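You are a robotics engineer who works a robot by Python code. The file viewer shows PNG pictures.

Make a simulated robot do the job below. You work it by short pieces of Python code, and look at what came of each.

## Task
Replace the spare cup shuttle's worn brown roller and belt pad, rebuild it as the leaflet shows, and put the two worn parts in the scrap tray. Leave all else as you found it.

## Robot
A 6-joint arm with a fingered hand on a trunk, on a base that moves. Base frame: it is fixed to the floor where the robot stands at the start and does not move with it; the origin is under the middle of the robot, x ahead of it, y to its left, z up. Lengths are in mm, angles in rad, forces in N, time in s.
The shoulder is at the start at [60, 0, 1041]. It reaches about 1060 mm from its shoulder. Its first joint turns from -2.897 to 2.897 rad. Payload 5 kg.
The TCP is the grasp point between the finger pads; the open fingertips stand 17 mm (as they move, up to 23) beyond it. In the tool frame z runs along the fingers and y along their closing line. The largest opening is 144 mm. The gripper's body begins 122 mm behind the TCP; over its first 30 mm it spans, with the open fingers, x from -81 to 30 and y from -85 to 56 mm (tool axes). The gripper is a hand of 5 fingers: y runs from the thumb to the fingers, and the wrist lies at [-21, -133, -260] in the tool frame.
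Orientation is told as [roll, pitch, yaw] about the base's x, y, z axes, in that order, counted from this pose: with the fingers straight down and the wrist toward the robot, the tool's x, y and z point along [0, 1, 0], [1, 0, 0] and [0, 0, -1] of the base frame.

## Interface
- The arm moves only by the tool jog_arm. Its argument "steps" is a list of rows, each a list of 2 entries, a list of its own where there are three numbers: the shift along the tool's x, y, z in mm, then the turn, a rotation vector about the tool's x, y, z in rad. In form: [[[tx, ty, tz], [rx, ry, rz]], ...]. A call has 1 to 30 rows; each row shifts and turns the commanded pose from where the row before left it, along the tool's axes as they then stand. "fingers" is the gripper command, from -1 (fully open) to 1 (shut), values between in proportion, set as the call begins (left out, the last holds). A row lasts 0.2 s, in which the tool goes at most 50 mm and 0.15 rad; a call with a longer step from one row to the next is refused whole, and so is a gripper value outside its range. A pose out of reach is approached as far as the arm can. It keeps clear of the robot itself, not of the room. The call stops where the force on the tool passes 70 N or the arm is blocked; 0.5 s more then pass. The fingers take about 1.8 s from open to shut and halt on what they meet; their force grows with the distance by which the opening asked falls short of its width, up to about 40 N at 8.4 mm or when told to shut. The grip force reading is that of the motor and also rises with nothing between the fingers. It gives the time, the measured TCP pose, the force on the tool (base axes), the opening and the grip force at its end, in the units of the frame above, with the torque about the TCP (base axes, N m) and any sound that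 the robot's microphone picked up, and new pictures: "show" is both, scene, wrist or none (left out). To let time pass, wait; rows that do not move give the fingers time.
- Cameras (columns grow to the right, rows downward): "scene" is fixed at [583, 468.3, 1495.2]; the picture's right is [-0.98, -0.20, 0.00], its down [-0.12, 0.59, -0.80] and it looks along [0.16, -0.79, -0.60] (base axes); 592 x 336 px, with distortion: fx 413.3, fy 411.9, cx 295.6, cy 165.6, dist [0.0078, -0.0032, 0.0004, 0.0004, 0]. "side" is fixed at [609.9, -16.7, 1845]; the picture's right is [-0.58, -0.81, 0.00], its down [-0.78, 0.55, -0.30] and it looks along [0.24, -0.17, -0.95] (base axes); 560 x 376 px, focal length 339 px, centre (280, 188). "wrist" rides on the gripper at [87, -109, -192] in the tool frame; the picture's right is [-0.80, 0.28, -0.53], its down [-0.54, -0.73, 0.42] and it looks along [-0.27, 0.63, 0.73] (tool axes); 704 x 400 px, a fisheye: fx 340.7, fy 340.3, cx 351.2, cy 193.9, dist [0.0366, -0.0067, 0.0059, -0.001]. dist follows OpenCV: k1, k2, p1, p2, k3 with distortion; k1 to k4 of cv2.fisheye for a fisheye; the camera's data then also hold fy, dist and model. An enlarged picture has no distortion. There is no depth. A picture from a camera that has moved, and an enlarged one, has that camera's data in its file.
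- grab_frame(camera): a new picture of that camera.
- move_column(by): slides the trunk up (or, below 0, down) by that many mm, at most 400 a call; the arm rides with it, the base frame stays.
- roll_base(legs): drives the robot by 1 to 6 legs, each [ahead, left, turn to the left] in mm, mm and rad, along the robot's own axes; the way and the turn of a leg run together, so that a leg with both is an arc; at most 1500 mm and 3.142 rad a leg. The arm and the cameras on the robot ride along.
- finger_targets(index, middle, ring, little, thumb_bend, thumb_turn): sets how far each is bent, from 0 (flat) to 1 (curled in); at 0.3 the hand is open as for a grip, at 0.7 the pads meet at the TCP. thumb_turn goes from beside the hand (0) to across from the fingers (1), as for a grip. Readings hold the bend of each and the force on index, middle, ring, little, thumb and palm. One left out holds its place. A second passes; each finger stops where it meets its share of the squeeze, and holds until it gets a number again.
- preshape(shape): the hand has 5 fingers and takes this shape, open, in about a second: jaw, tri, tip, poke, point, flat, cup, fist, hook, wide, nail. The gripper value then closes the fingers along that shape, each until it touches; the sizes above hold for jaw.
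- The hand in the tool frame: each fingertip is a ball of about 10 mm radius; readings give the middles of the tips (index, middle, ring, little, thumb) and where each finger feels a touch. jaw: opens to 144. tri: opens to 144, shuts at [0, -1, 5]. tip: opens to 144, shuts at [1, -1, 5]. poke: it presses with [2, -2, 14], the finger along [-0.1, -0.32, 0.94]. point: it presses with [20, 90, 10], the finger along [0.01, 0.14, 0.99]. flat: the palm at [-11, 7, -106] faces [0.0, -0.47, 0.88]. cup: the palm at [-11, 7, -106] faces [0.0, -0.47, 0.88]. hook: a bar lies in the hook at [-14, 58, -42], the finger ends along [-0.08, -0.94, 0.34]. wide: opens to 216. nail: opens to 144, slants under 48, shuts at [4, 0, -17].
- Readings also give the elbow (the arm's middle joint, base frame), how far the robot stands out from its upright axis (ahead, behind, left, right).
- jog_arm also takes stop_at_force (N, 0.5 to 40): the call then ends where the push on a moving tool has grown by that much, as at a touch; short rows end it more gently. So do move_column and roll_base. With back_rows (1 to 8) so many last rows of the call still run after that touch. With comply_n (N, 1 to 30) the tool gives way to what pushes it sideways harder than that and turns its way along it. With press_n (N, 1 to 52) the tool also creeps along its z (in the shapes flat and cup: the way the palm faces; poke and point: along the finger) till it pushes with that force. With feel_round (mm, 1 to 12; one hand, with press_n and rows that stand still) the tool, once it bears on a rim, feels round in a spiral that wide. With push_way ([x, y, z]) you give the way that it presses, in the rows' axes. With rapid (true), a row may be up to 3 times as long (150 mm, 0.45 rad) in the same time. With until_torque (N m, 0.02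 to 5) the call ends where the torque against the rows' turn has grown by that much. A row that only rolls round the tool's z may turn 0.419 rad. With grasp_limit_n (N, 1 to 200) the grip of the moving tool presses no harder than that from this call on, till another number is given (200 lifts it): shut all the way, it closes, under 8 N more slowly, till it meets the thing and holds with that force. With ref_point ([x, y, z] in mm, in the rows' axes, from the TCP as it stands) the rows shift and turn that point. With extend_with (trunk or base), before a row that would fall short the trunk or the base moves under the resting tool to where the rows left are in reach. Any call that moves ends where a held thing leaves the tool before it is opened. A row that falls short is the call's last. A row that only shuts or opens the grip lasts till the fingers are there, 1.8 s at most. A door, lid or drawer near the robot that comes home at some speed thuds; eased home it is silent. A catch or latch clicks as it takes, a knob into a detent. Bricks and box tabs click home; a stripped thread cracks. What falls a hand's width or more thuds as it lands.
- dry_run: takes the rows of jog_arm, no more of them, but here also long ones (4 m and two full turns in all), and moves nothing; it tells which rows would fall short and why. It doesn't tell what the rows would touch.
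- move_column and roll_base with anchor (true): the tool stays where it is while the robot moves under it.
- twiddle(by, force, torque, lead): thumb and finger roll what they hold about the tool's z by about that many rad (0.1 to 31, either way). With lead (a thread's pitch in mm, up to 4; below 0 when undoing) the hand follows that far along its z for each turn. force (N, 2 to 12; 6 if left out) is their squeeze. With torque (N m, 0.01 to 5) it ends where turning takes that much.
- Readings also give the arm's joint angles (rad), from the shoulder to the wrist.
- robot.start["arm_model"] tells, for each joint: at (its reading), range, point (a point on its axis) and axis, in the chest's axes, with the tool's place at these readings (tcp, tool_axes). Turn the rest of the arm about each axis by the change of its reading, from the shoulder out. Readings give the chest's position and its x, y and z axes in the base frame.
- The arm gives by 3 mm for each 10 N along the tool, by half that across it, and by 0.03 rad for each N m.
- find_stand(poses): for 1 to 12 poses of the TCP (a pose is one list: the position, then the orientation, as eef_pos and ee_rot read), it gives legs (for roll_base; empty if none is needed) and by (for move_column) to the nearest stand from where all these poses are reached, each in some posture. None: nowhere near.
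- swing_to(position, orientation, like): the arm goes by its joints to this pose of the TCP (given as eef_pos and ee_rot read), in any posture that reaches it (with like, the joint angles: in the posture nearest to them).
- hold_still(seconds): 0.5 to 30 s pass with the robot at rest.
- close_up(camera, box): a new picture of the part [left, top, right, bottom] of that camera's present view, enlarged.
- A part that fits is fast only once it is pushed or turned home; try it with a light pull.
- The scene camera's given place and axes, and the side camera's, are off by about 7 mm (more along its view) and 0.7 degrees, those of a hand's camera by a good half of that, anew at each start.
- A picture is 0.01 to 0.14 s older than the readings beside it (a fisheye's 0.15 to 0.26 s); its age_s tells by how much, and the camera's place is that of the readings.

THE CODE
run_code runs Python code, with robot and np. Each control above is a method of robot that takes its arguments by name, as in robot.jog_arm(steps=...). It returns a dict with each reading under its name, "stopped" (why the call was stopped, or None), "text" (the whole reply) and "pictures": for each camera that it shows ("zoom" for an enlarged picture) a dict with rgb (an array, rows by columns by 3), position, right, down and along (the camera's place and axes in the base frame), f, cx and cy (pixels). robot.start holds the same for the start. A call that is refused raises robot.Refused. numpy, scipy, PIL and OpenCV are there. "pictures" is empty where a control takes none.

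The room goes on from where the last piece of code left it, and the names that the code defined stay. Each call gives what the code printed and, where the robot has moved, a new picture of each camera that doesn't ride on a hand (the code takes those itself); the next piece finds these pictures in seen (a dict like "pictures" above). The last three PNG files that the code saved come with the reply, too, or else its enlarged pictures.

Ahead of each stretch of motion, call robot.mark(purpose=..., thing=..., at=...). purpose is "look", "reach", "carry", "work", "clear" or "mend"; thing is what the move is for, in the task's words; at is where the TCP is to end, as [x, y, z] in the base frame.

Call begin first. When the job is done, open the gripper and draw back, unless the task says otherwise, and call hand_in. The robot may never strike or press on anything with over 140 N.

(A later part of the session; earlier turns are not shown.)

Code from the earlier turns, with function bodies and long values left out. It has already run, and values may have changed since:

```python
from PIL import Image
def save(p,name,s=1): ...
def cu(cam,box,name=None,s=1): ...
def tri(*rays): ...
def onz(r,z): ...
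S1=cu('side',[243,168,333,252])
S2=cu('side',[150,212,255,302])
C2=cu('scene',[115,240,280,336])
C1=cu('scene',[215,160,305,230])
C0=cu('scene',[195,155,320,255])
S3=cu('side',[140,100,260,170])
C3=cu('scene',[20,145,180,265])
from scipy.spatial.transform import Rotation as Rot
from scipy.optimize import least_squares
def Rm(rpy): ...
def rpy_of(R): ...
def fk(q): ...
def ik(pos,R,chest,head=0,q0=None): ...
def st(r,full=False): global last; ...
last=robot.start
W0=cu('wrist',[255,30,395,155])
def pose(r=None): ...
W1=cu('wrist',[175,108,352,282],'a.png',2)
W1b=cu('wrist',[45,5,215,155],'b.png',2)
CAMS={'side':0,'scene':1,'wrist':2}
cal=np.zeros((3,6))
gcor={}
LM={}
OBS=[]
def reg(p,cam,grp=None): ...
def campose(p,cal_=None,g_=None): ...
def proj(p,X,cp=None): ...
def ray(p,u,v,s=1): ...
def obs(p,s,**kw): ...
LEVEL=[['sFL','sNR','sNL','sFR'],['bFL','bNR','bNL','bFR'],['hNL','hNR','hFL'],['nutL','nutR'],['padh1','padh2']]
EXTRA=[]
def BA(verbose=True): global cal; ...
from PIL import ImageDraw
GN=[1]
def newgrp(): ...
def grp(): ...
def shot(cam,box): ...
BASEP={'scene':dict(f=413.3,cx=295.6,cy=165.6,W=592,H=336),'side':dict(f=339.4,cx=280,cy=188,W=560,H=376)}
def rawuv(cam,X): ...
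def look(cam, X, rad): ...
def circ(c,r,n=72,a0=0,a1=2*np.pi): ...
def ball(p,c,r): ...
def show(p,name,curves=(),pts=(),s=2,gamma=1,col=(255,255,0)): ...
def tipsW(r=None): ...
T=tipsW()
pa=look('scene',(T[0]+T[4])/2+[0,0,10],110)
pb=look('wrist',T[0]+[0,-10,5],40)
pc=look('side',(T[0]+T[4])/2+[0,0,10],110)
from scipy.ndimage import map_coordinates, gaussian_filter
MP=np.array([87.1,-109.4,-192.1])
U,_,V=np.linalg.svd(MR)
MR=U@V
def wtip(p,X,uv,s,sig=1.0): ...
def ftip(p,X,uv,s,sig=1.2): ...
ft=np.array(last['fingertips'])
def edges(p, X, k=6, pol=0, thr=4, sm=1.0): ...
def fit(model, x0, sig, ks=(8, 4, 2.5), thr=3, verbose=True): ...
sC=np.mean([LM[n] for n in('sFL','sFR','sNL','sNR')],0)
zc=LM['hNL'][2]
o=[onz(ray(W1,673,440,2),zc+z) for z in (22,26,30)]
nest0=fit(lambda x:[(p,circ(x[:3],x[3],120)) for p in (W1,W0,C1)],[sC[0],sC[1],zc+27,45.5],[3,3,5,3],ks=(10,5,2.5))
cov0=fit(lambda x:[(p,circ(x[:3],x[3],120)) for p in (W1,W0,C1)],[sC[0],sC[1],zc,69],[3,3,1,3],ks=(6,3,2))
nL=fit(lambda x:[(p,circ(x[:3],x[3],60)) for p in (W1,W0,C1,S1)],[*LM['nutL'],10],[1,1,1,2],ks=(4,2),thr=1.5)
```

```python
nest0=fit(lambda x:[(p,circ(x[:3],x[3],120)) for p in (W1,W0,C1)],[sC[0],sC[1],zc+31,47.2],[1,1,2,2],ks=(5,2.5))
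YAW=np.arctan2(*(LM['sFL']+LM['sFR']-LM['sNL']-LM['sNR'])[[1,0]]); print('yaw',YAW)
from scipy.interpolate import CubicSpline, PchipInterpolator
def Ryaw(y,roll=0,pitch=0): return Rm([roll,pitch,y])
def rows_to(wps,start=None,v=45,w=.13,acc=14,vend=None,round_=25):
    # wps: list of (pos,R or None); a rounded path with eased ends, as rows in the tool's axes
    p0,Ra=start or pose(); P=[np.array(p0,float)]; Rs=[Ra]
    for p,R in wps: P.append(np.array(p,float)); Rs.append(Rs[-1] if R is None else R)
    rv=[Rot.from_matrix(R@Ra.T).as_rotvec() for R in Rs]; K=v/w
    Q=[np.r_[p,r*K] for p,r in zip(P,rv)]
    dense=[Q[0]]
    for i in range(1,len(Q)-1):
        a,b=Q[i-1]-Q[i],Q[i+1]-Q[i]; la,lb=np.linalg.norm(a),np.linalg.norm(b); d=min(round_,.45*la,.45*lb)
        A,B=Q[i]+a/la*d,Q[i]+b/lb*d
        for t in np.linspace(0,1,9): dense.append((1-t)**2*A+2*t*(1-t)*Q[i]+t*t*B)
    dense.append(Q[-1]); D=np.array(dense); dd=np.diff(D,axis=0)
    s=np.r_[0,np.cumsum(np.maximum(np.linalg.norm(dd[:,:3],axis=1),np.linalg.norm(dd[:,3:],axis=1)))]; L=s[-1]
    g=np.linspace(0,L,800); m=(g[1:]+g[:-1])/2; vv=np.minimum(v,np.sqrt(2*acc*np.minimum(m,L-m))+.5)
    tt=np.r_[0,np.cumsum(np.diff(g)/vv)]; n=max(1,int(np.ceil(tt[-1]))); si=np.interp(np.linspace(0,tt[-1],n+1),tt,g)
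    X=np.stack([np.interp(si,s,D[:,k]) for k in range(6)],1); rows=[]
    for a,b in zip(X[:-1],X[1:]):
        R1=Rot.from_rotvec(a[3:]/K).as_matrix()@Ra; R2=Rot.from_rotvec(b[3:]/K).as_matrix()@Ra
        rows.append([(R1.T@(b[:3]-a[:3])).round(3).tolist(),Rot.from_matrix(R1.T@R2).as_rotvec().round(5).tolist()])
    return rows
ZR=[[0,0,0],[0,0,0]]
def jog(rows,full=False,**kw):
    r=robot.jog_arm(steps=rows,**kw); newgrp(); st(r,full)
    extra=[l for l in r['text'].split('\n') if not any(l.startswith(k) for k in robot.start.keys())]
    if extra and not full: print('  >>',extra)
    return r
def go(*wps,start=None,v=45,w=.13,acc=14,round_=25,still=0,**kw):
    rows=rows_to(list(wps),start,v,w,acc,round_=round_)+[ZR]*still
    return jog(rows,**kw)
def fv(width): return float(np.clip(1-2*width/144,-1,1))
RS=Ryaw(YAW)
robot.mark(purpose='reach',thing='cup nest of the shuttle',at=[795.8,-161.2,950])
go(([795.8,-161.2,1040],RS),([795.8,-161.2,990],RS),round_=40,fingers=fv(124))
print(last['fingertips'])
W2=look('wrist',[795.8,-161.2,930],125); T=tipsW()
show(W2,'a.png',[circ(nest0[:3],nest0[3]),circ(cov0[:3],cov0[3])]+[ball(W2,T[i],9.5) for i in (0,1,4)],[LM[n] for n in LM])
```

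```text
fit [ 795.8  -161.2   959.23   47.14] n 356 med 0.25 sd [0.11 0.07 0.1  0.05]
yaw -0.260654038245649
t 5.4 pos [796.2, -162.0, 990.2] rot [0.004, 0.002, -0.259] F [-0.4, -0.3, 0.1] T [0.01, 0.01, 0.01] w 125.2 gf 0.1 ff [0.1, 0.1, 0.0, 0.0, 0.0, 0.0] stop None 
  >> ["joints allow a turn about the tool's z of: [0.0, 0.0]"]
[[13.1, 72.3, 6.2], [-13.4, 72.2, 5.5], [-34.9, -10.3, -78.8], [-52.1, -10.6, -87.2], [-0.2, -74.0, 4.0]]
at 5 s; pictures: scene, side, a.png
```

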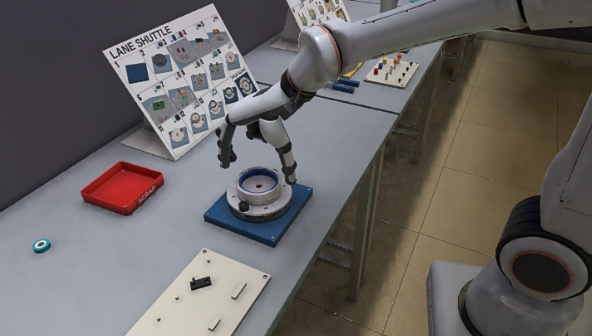

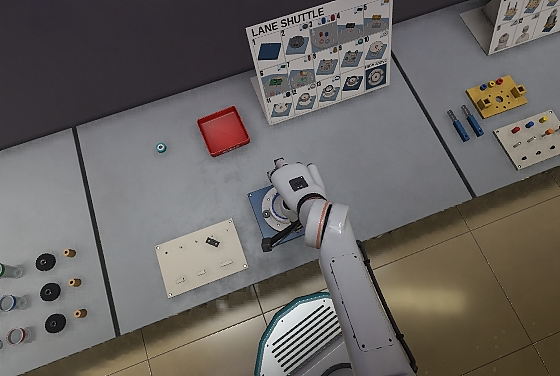

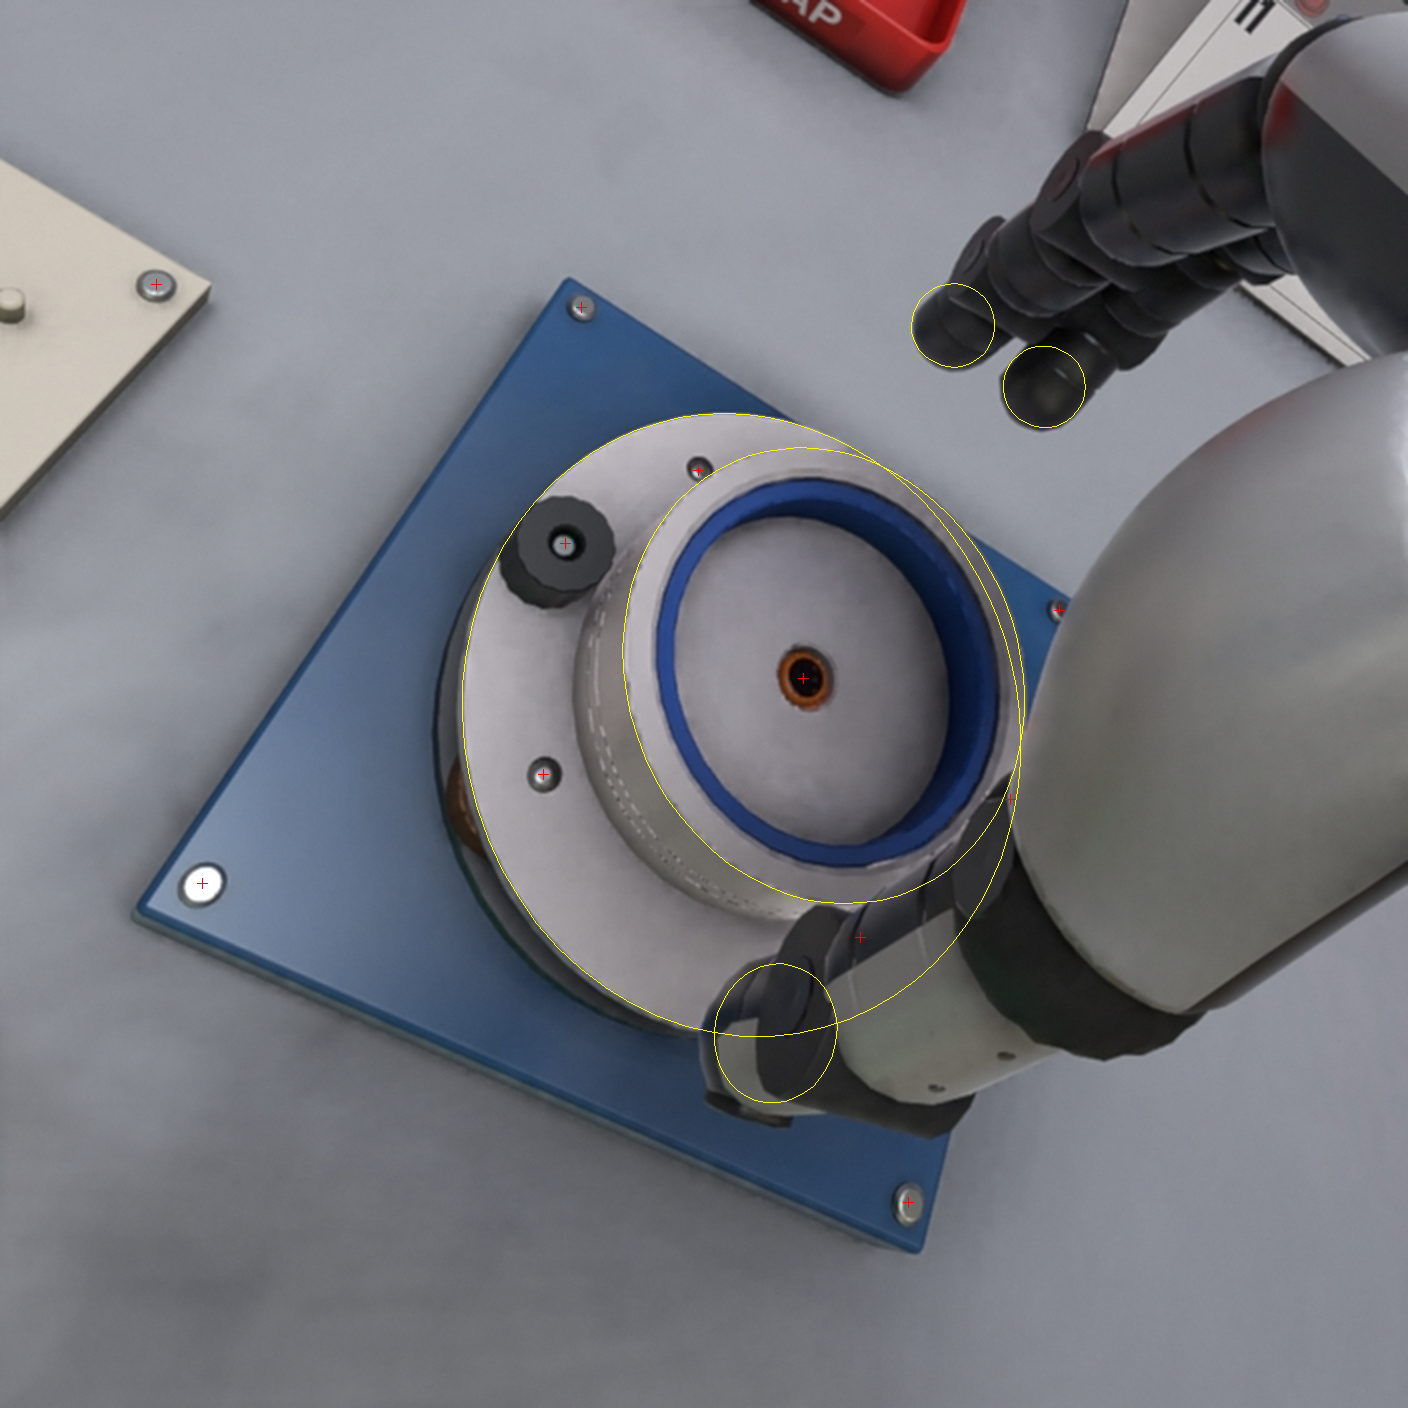

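```python
MS=[]
def tp():
    # TCP pose from the hand camera's place (less noisy than the reading)
    p=robot.grab_frame(camera='wrist')['pictures']['wrist']; Rc=np.c_[p['right'],p['down'],p['along']]; U,_,V=np.linalg.svd(Rc); Rc=U@V
    R=Rc@MR.T; t=np.array(p['position'])-R@MP
    t1,R1=pose(); MS.append(np.r_[R.T@(t1-t),1e3*Rot.from_matrix(R.T@R1).as_rotvec()])
    return t,R
t,R=tp(); print(t,rpy_of(R)*1e3,MS)
obs(W2,2,sNL=(203,884),sFL=(582,307),sNR=(910,1203),sens=(804,678),hNL=(544,774),hFL=(700,469),nutL=(566,543),bFR=(156,284))
BA()
robot.mark(purpose='reach',thing='cup nest of the shuttle',at=[795.8,-161.2,950])
go(([795.8,-161.2,950],RS),start=(t,R),v=20,acc=8,fingers=fv(116))
t,R=tp(); print(t,rpy_of(R)*1e3)
jog([ZR]*2,fingers=1,grasp_limit_n=25,full=True)
t,R=tp(); print(t,rpy_of(R)*1e3)
W3=look('wrist',[795.8,-161.2,940],100); T=tipsW()
show(W3,'a.png',[circ(nest0[:3],nest0[3]),circ(cov0[:3],cov0[3])]+[ball(W3,T[i],9.5) for i in (0,1,4)],[LM[n] for n in LM],s=1.5)
pa=look('scene',[795.8,-161.2,940],90); show(pa,'b.png',[ball(pa,T[i],9.5) for i in (0,1,4)],gamma=.7)
```

```text
[ 794.19 -161.23  990.48] [   3.27    3.11 -261.11] [array([-0.23,  2.14,  0.27, -1.1 ,  0.73, -2.12])]
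cal [[-1.27 -2.14 -1.66  2.65 -6.75  4.68]
 [-0.26  2.35 -5.33 -4.04 -7.86 -0.62]
 [-1.65 -0.15 -0.58 -0.92 -1.32  0.09]]
g0 [ 0.64  0.   -0.37 -0.71  0.28  0.08]
g1 [-0.04 -0.08  0.37  0.01 -0.14  0.11]
g2 [-0.02  0.   -0.16  0.1  -0.01 -0.15]
sd wrist [0.92 0.97 1.56 2.33 2.41 2.68]
bFL [918.54 194.56 892.8 ] [2.02 1.8  1.56]
bFR [863.72 -11.21 892.8 ] [1.44 1.28 1.55]
bNL [789.78 229.16 892.8 ] [1.81 1.85 1.56]
bNR [734.77  23.16 892.8 ] [1.24 1.3  1.56]
bhole [892.62 181.92 891.29] [1.99 1.78 1.89]
hFL [ 843.28 -133.64  928.33] [1.2  1.2  1.38]
hNL [ 768.27 -113.73  928.32] [1.04 1.14 1.38]
hNR [ 748.25 -188.77  928.33] [0.97 1.16 1.38]
nutL [ 811.15 -104.12  940.75] [1.13 1.15 1.38]
nutR [ 780.66 -218.41  940.74] [1.05 1.18 1.38]
padh1 [850.89  67.07 896.98] [1.55 1.4  1.6 ]
padh2 [832.38  55.44 896.96] [1.48 1.37 1.6 ]
roller [1183.17   35.41  892.17] [2.81 1.86 2.22]
sFL [ 890.61 -101.97  904.05] [1.38 1.23 1.45]
sFR [ 848.74 -259.69  904.06] [1.26 1.29 1.45]
sNL [742.8  -62.54 904.08] [1.09 1.18 1.45]
sNR [ 700.66 -220.26  904.06] [0.93 1.21 1.44]
sens [ 795.55 -161.13  942.31] [1.05 1.15 1.37]
rms 0.311126379598726 []
t 6.8 pos [797.4, -159.8, 948.7] rot [-0.004, 0.001, -0.259] F [-0.3, -0.4, -0.4] T [-0.01, 0.02, 0.02] w 115.5 gf 0.0 ff [0.0, 0.1, 0.1, 0.1, 0.1, 0.0] stop None 
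  >> ["joints allow a turn about the tool's z of: [0.0, 0.0]"]
[ 796.81 -160.98  948.49] [  -2.95   -1.24 -260.91]
time_s: 8.5
eef_pos: [796.9, -160.0, 948.7]
ee_rot: [-0.004, 0.001, -0.259]
force: [-0.8, 0.1, -0.5]
mean force: [-0.24, 0.03, 0.16]
ft_torque: [0.01, -0.01, 0.02]
gripper_width: 87.4
grip_force: 25.4
shape: tri
bend: [0.46, 0.46, 0.96, 0.97, 0.46, 0.99]
finger forces: [6.9, 7.2, 0.0, 0.0, 14.9, 0.1]
fingertips: [[13.2, 53.5, 5.8], [-11.6, 54.0, 5.8], [-34.8, -10.7, -81.7], [-50.6, -11.6, -89.8], [0.7, -55.0, 4.0]]
touch: [[10.8, 46.4, 6.4], [-11.5, 46.6, 5.6], -, -, [0.7, -47.6, 4.4]]
joint angles: [0.393, -0.075, 0.0, 2.211, 0.108, 0.429, -0.419]
elbow: [321.1, -4.3, 1395.9]
joints allow a turn about the tool's z of: [0.0, 0.0]
trunk travel left (down, up): [-450.0, 140.0]
robot x, y, heading: [250.2, 0.9, 0.002]
stands out: [641.0, 319.0, 319.0, 319.0]
chest position: [252.5, 0.2, 1040.0]
chest axes: [[1.0, -0.0011, -0.0005], [0.0011, 1.0, 0.0], [0.0005, 0.0, 1.0]]
[ 796.22 -161.13  948.48] [  -3.06   -1.05 -261.4 ]
at 8 s; pictures: scene, side, a.png, b.png
```

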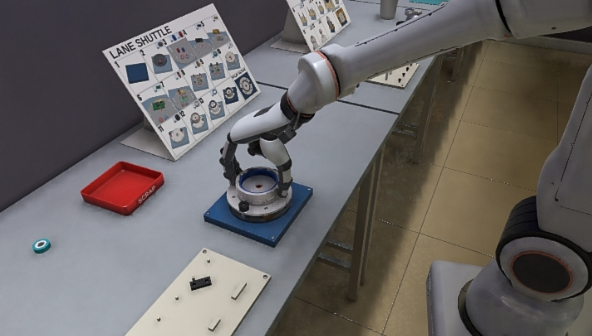

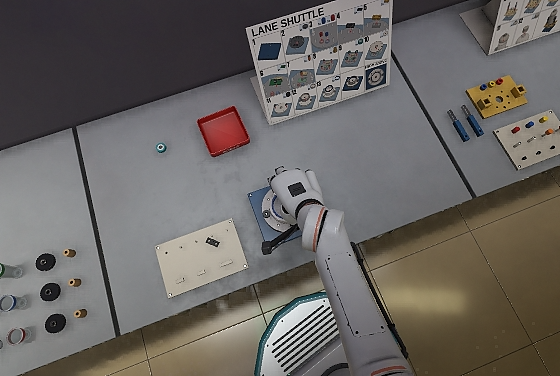

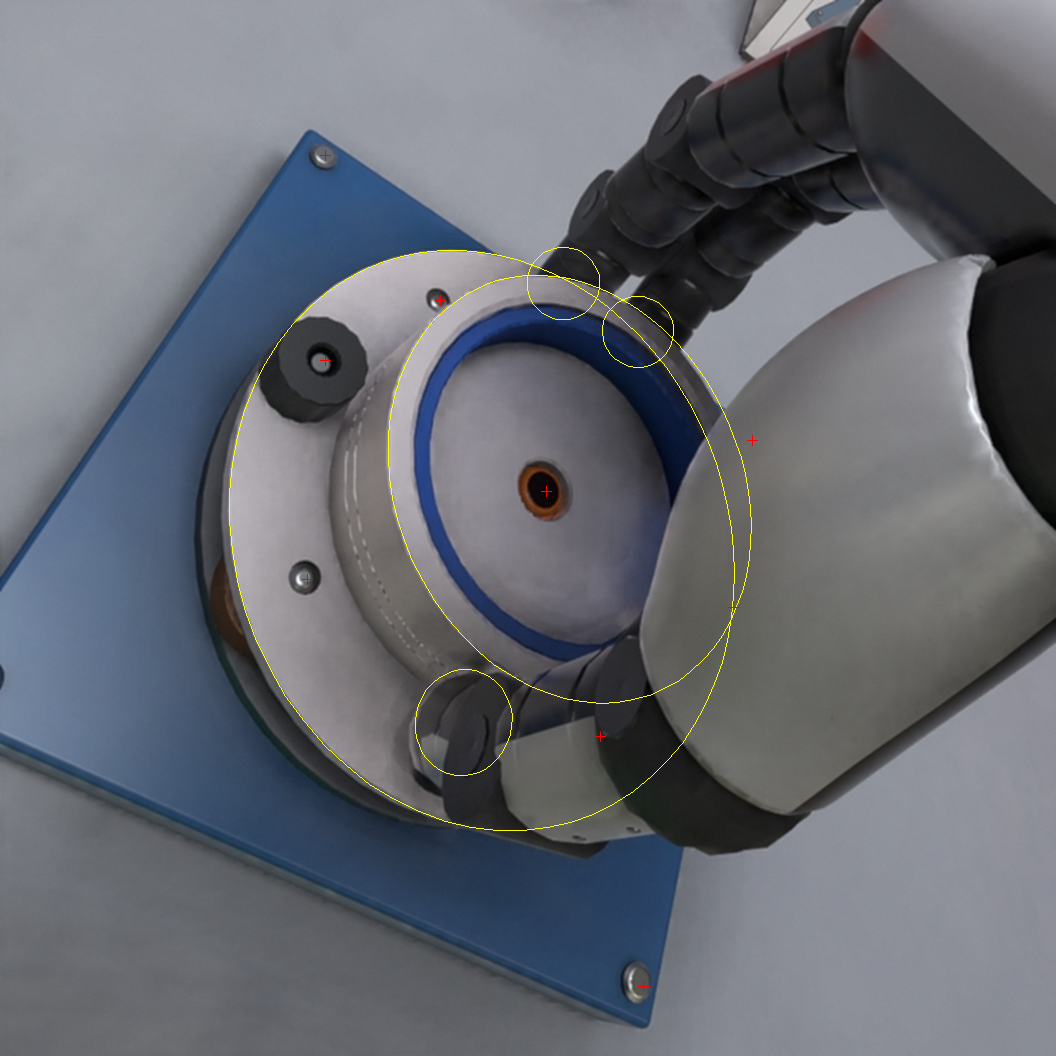

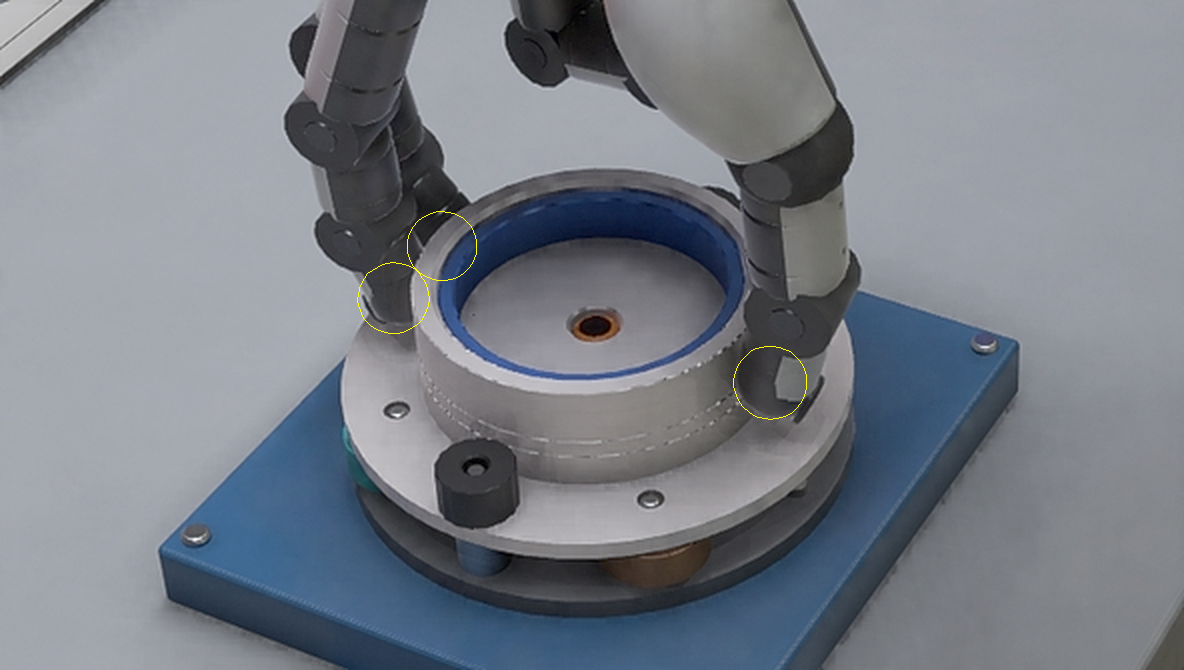

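```python
obs(W3,1.5,sFL=(323,156),sNR=(637,982),sens=(543,490),hNL=(305,577),hFL=(438,299),nutL=(324,359))
nestG=(t.copy(),R.copy()); nest_in=fit(lambda x:[(W3,circ([x[0],x[1],x[2]],47.14,120,1.0,4.2))],nest0[:3],[1,1,1],ks=(4,2))
robot.mark(purpose='work',thing='pull the cup nest off the cover',at=[796,-161,970])
jog([[[0,0,-2],[0,0,0]]]*4+[[[0,0,-4],[0,0,0]]]*4,stop_at_force=22)
print(last['fingertips'],last['touch'])
pa=look('scene',[795.8,-161.2,945],90); show(pa,'b.png',gamma=.7)
```

```text
fit [ 795.91 -160.8   959.22] n 74 med 0.23 sd [0.41 0.43 1.16]
t 10.6 pos [798.1, -161.4, 973.0] rot [-0.004, 0.001, -0.259] F [-0.6, -0.5, -6.8] T [0.02, 0.0, -0.02] w 85.7 gf 25.2 ff [12.0, 11.9, 0.1, 0.0, 23.7, 0.1] stop None 
  >> ['touch: [[11.1, 45.2, 6.6], [-11.4, 46.0, 5.8], -, -, [0.2, -46.4, 4.3]]', "joints allow a turn about the tool's z of: [0.0, 0.0]"]
[[13.2, 53.5, 5.8], [-11.6, 53.4, 6.5], [-36.4, -6.2, -93.3], [-52.9, -7.0, -99.6], [0.7, -55.0, 4.0]] [[11.1, 45.2, 6.6], [-11.4, 46.0, 5.8], None, None, [0.2, -46.4, 4.3]]
at 11 s; pictures: scene, side, b.png
```

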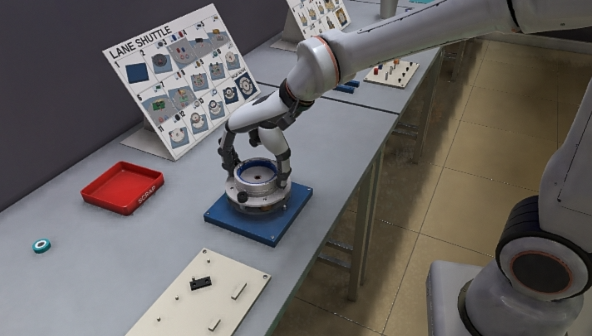

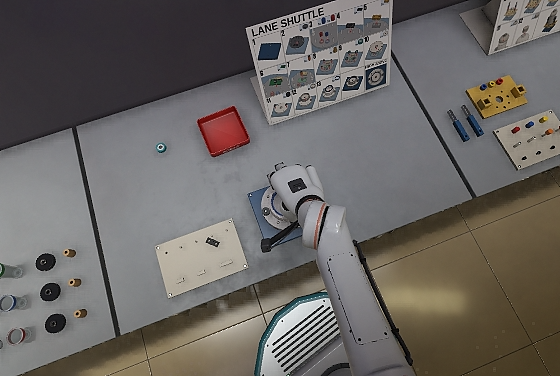

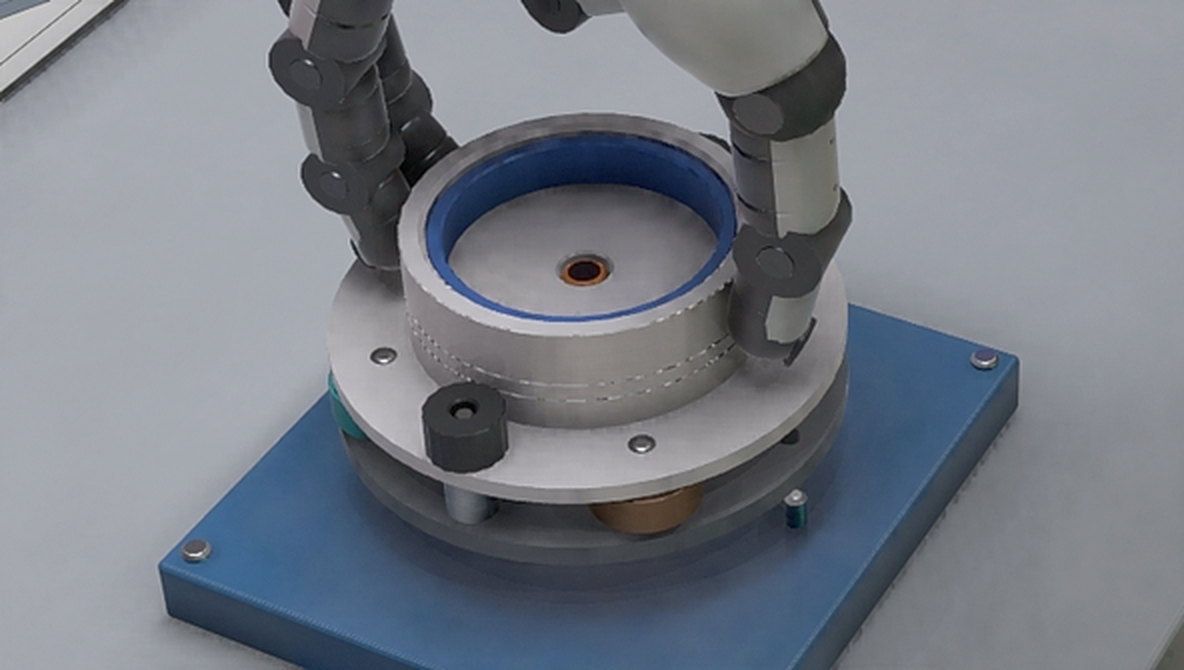

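```python
w=robot.grab_frame(camera='wrist')['pictures']['wrist']; save(w,'a.png',2)
cu('side',[484,0,560,52],'b.png',2)
cu('scene',[290,0,355,55],'c.png',2)
```

```text
at 11 s; pictures: a.png, b.png, c.png
```

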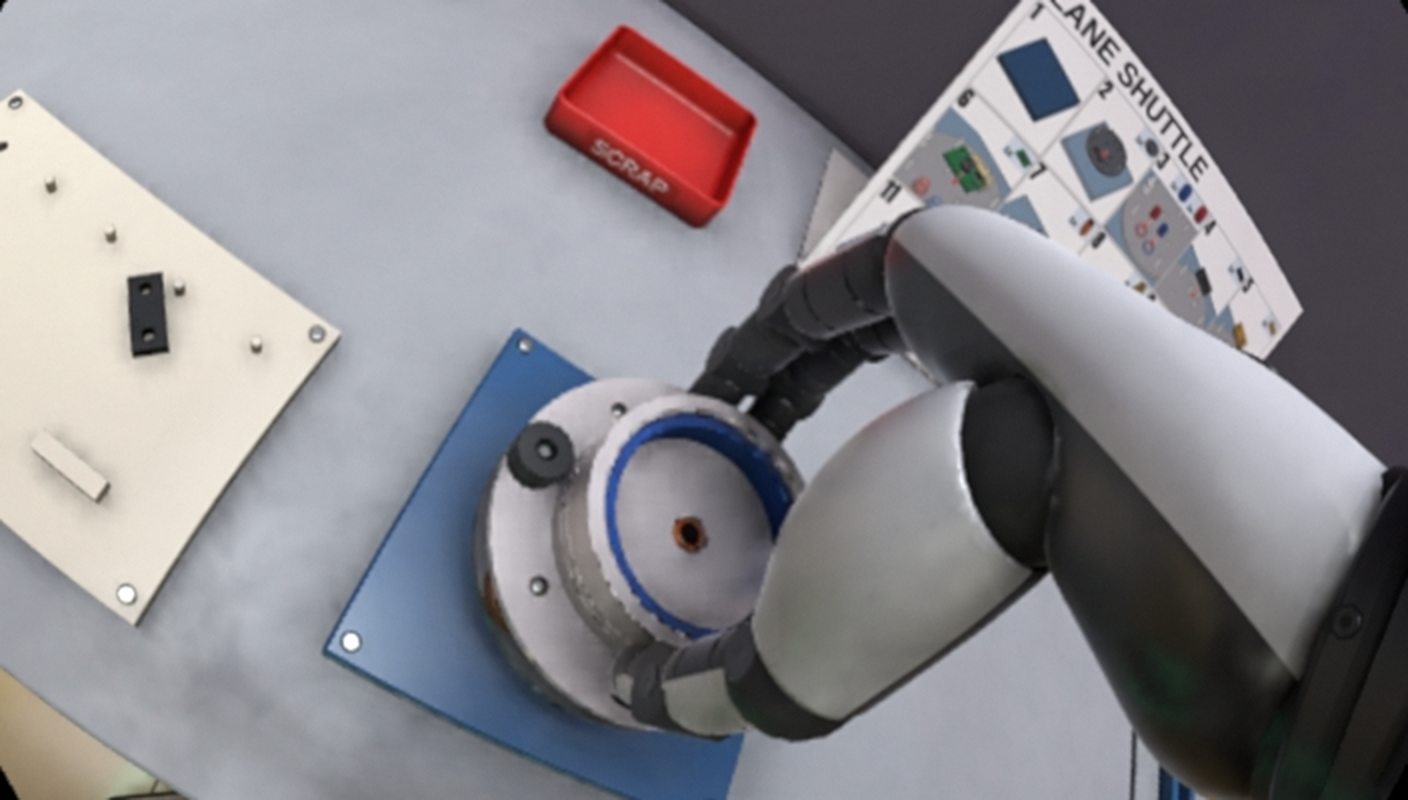

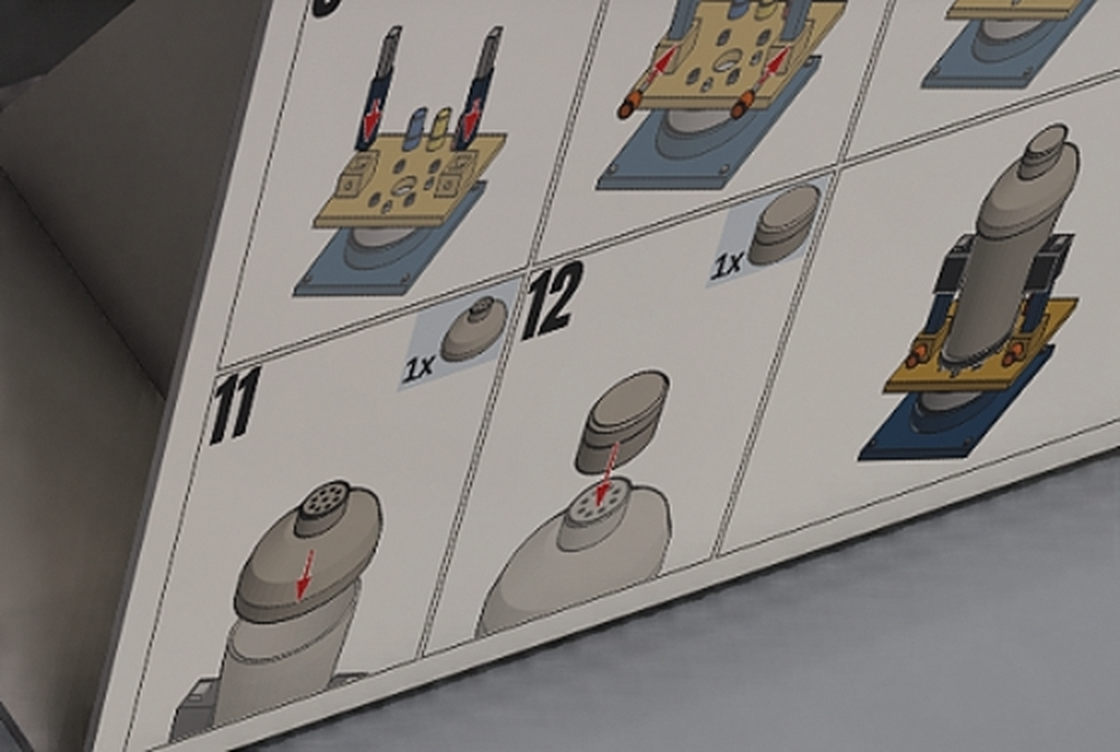

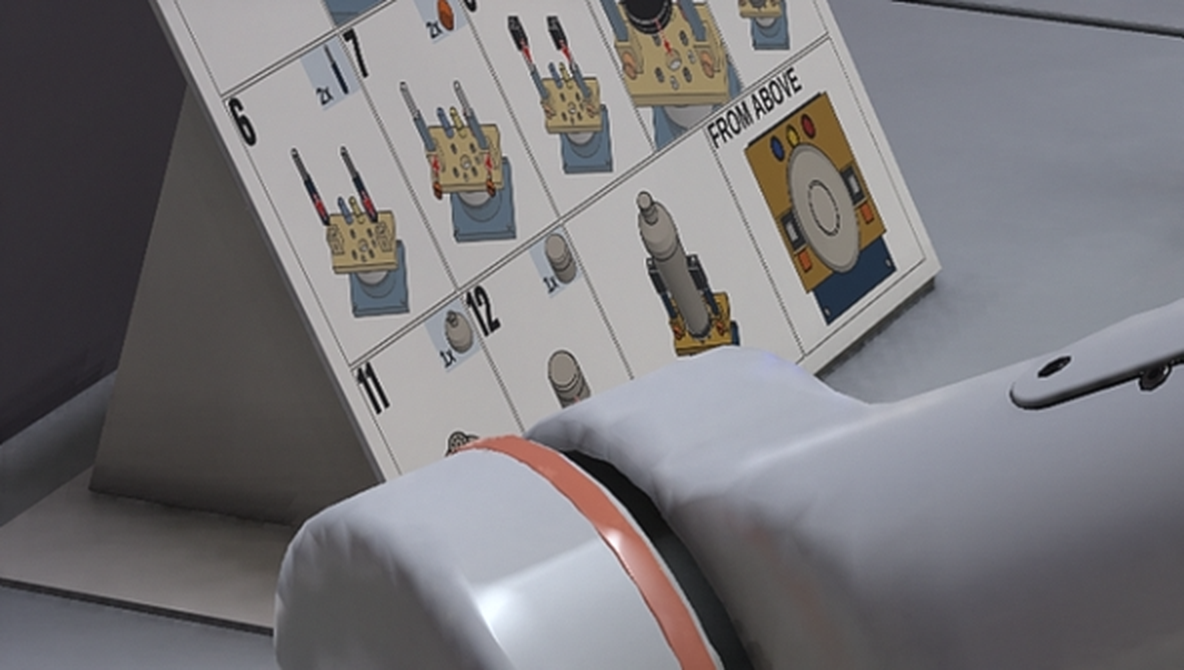

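```python
BA(False)
sC=np.mean([LM[n] for n in('sFL','sFR','sNL','sNR')],0); zc=LM['hNL'][2]; print(sC,zc)
NV=np.array([np.cos(YAW),np.sin(YAW),0]); TV=np.array([-np.sin(YAW),np.cos(YAW),0])
def S(n,t,z): return np.array([sC[0],sC[1],0])+n*NV+t*TV+[0,0,z]
def nt(X): d=np.array(X[:3],float)-[sC[0],sC[1],0]; return np.array([d@NV,d@TV,d[2]])
for n in LM: print(n,nt(LM[n]))
W4=look('wrist',[795.8,-161.2,945],115)
c4=fit(lambda x:[(W4,circ(x,68.73,120,1.0,3.6)),(W4,circ(x+[0,0,31.2],47.14,120,.6,3.0)),(pa,circ(x,68.73,120,0.6,3.3)),(pa,circ(x+[0,0,31.2],47.14,120))],[796.5,-161.2,952],[2,2,2],ks=(8,4,2))
print(nt(c4))
dd=c4-[sC[0],sC[1],zc]
show(W4,'a.png',[circ(c4,68.73),circ(c4+[0,0,31.2],47.14)],[LM[n] for n in LM if n[0] in 'sb' and n!='sens']+[LM[n]+dd for n in('hNL','hFL','nutL','sens')])
```

```text
[ 796.02 -161.19  903.29] 927.6638941010589
bFL [ 26.91 376.05 892.  ]
bFR [ 27.07 162.72 892.01]
bNL [-106.69  376.26  892.  ]
bNR [-106.67  162.65  892.01]
bhole [  5.11 357.16 890.44]
hFL [ 38.97  38.94 927.67]
hNL [-38.83  38.79 927.66]
hNR [-38.81 -39.04 927.67]
nutL [  0.22  59.18 940.11]
nutR [  0.25 -59.36 940.1 ]
padh1 [ -5.6  235.18 896.2 ]
padh2 [-20.52 219.14 896.19]
roller [324.35 290.49 891.27]
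sFL [ 76.56  81.79 903.27]
sFR [ 76.9  -81.76 903.29]
sNL [-76.72  81.78 903.3 ]
sNR [-76.73 -81.81 903.28]
sens [ -0.15  -0.05 941.68]
fit [ 798.29 -162.9   949.91] n 434 med 0.27 sd [0.08 0.09 0.16]
[  2.63  -1.06 949.91]
at 11 s; pictures: a.png
```

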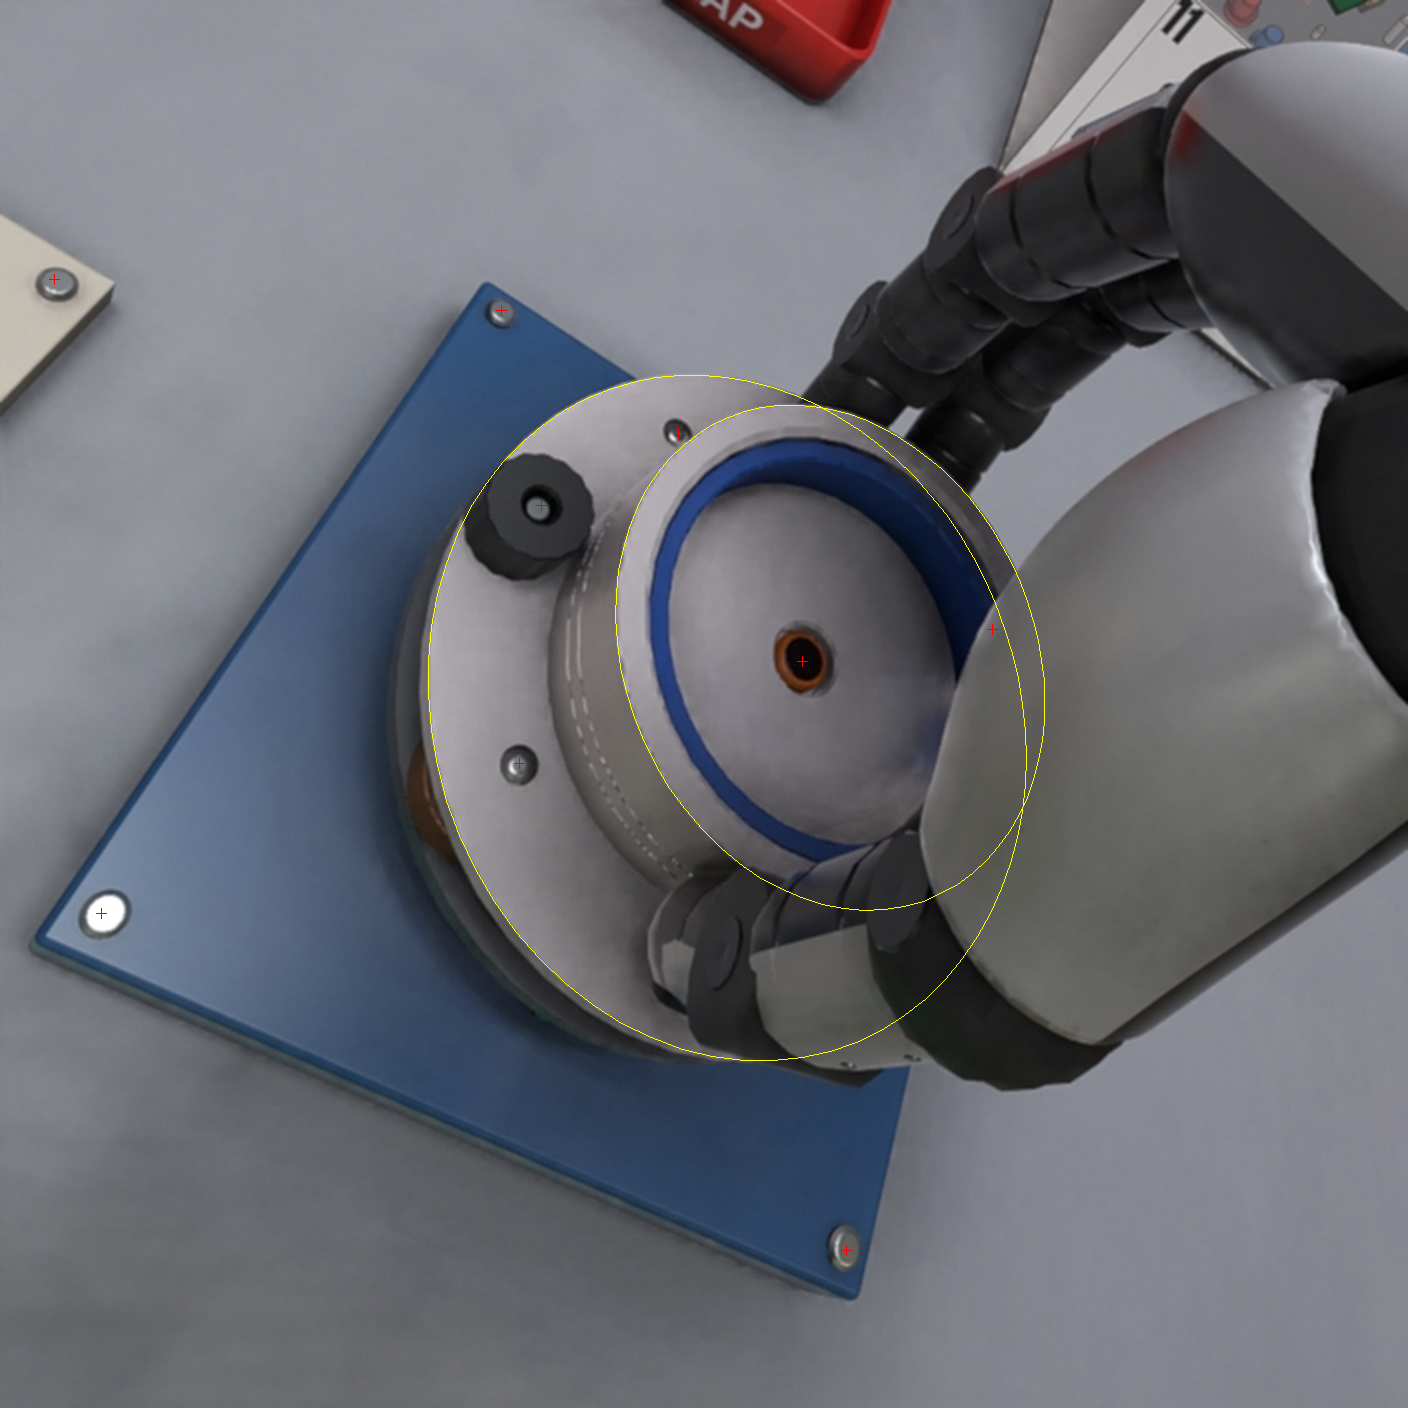

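```python
def loc(p,s,store=True,**kw):
    # refine this picture's camera pose on fixed landmarks
    g=p['grp']; sc=np.array([.7]*3+[.001]*3)
    if store: obs(p,s,**kw)
    O=[o for o in OBS if o[0]['grp']==g and o[1] in LM] if store else [(p,n,(np.array(uv)+.5)/s-.5,1.5/s) for n,uv in kw.items()]
    def f(x): return np.concatenate([(proj(o[0],LM[o[1]],campose(o[0],cal,{g:x*sc}))[0]-o[2])/o[3] for o in O]+[x])
    r=least_squares(f,np.zeros(6)); gcor[g]=r.x*sc; print('loc',r.x*sc*[1,1,1,1e3,1e3,1e3],'res',r.fun[:-6])
def tcp_of(p):
    o,Rc=campose(p); Rt=Rc@(MR@Rot.from_rotvec(cal[2,3:]).as_matrix()).T
    return o-Rt@(MP+MR@cal[2,:3]),Rt
loc(W4,2,sNL=(105,913),sFL=(501,313),sNR=(845,1248),bFR=(57,283))
def shut_model(x):
    Rr=Rot.from_rotvec(x[3:]).as_matrix(); c=x[:3]; f=lambda X:(X@Rr.T+c)
    hs=[n*NV+t_*TV for n,t_ in((-38.9,38.9),(38.9,38.9),(-38.9,-38.9))]
    return [(W4,f(circ([0,0,0],68.73,120,1.0,3.6))),(W4,f(circ([0,0,31.2],47.14,120,.6,3.0))),(pa,f(circ([0,0,0],68.73,120,0.6,3.3))),(pa,f(circ([0,0,31.2],47.14,120)))]+[(W4,f(circ(h,3.5,30))) for h in hs[:2]]+[(pa,f(circ(h,3.5,30))) for h in hs[:2]]
x=fit(shut_model,[*c4,0,0,0],[2,2,2,.02,.02,.02],ks=(4,2)); print(nt(x),x[3:]*1e3,'chassis bottom',nt(x[:3]+Rot.from_rotvec(x[3:]).apply([0,0,-25])))
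for p in (W2,W3,W4): a,b=tcp_of(p); print(nt(a),rpy_of(b)*1e3, nt(p['pose'][0]),rpy_of(p['pose'][1])*1e3)
```

```text
loc [-0.22  0.42  1.02  0.1  -0.17 -0.24] res [-0.32  0.13  0.34 -0.61  0.23  0.53 -0.01 -0.44]
fit [ 798.44 -162.69  950.08    0.     -0.      0.01] n 546 med 0.29 sd [0.12 0.1  0.17 0.   0.   0.  ]
[  2.73  -0.83 950.08] [ 0.75 -3.66  5.54] chassis bottom [  2.81  -0.79 925.08]
[ -1.45  -0.32 989.89] [   3.54    3.01 -261.23] [  0.38  -0.74 990.2 ] [   4.    2. -259.]
[ -0.1   -0.15 949.21] [  -3.45   -1.05 -261.31] [  0.55   1.38 948.7 ] [  -4.    1. -259.]
[  1.49  -0.53 973.66] [  -3.7    -0.11 -260.22] [  2.07   0.33 973.  ] [  -4.    1. -259.]
at 11 s; pictures: none, as the robot has not moved
```

```python
def rel(d,dyaw=0,n=1,drot=None):
    # n equal rows for a shift d given as (n,t,z) of the shuttle, and a turn about the vertical
    _,R=pose(); D=d[0]*NV+d[1]*TV+np.array([0,0,d[2]]); rv=np.array([0,0,dyaw],float) if drot is None else np.array(drot,float)
    return [[(R.T@D/n).round(3).tolist(),(R.T@rv/n).round(5).tolist()] for _ in range(n)]
robot.mark(purpose='mend',thing='set the shuttle back on its locating pins',at=[795,-161,949])
jog(rel((-1.8,.5,-10),-.004,3))
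W4=look('wrist',[795.8,-161.2,940],115); pa=look('scene',[795.8,-161.2,935],90)
x=fit(shut_model,[*S(0.5,-.3,940),0,0,0],[2,2,2,.02,.02,.02],ks=(8,4,2)); print(nt(x),x[3:]*1e3)
show(W4,'a.png',[m[1] for m in shut_model(x) if m[0] is W4],[LM[n] for n in LM if n[0] in 'sb' and n!='sens'])
show(pa,'b.png',[m[1] for m in shut_model(x) if m[0] is pa],gamma=.7)
```

```text
t 11.5 pos [796.1, -160.0, 963.7] rot [-0.004, 0.003, -0.259] F [-0.6, 0.2, -6.9] T [-0.01, -0.02, 0.03] w 85.7 gf 25.5 ff [12.0, 11.9, 0.0, 0.0, 23.9, 0.0] stop None 
  >> ['touch: [[11.8, 45.3, 6.2], [-11.0, 46.7, 6.1], -, -, [0.9, -47.2, 4.7]]', "joints allow a turn about the tool's z of: [0.0, 0.0]"]
fit [ 795.5  -160.29  941.2     0.      0.      0.  ] n 557 med 0.25 sd [0.1  0.09 0.15 0.   0.   0.  ]
[ -0.73   0.74 941.2 ] [2.46 0.84 2.98]
at 11 s; pictures: scene, side, a.png, b.png
```

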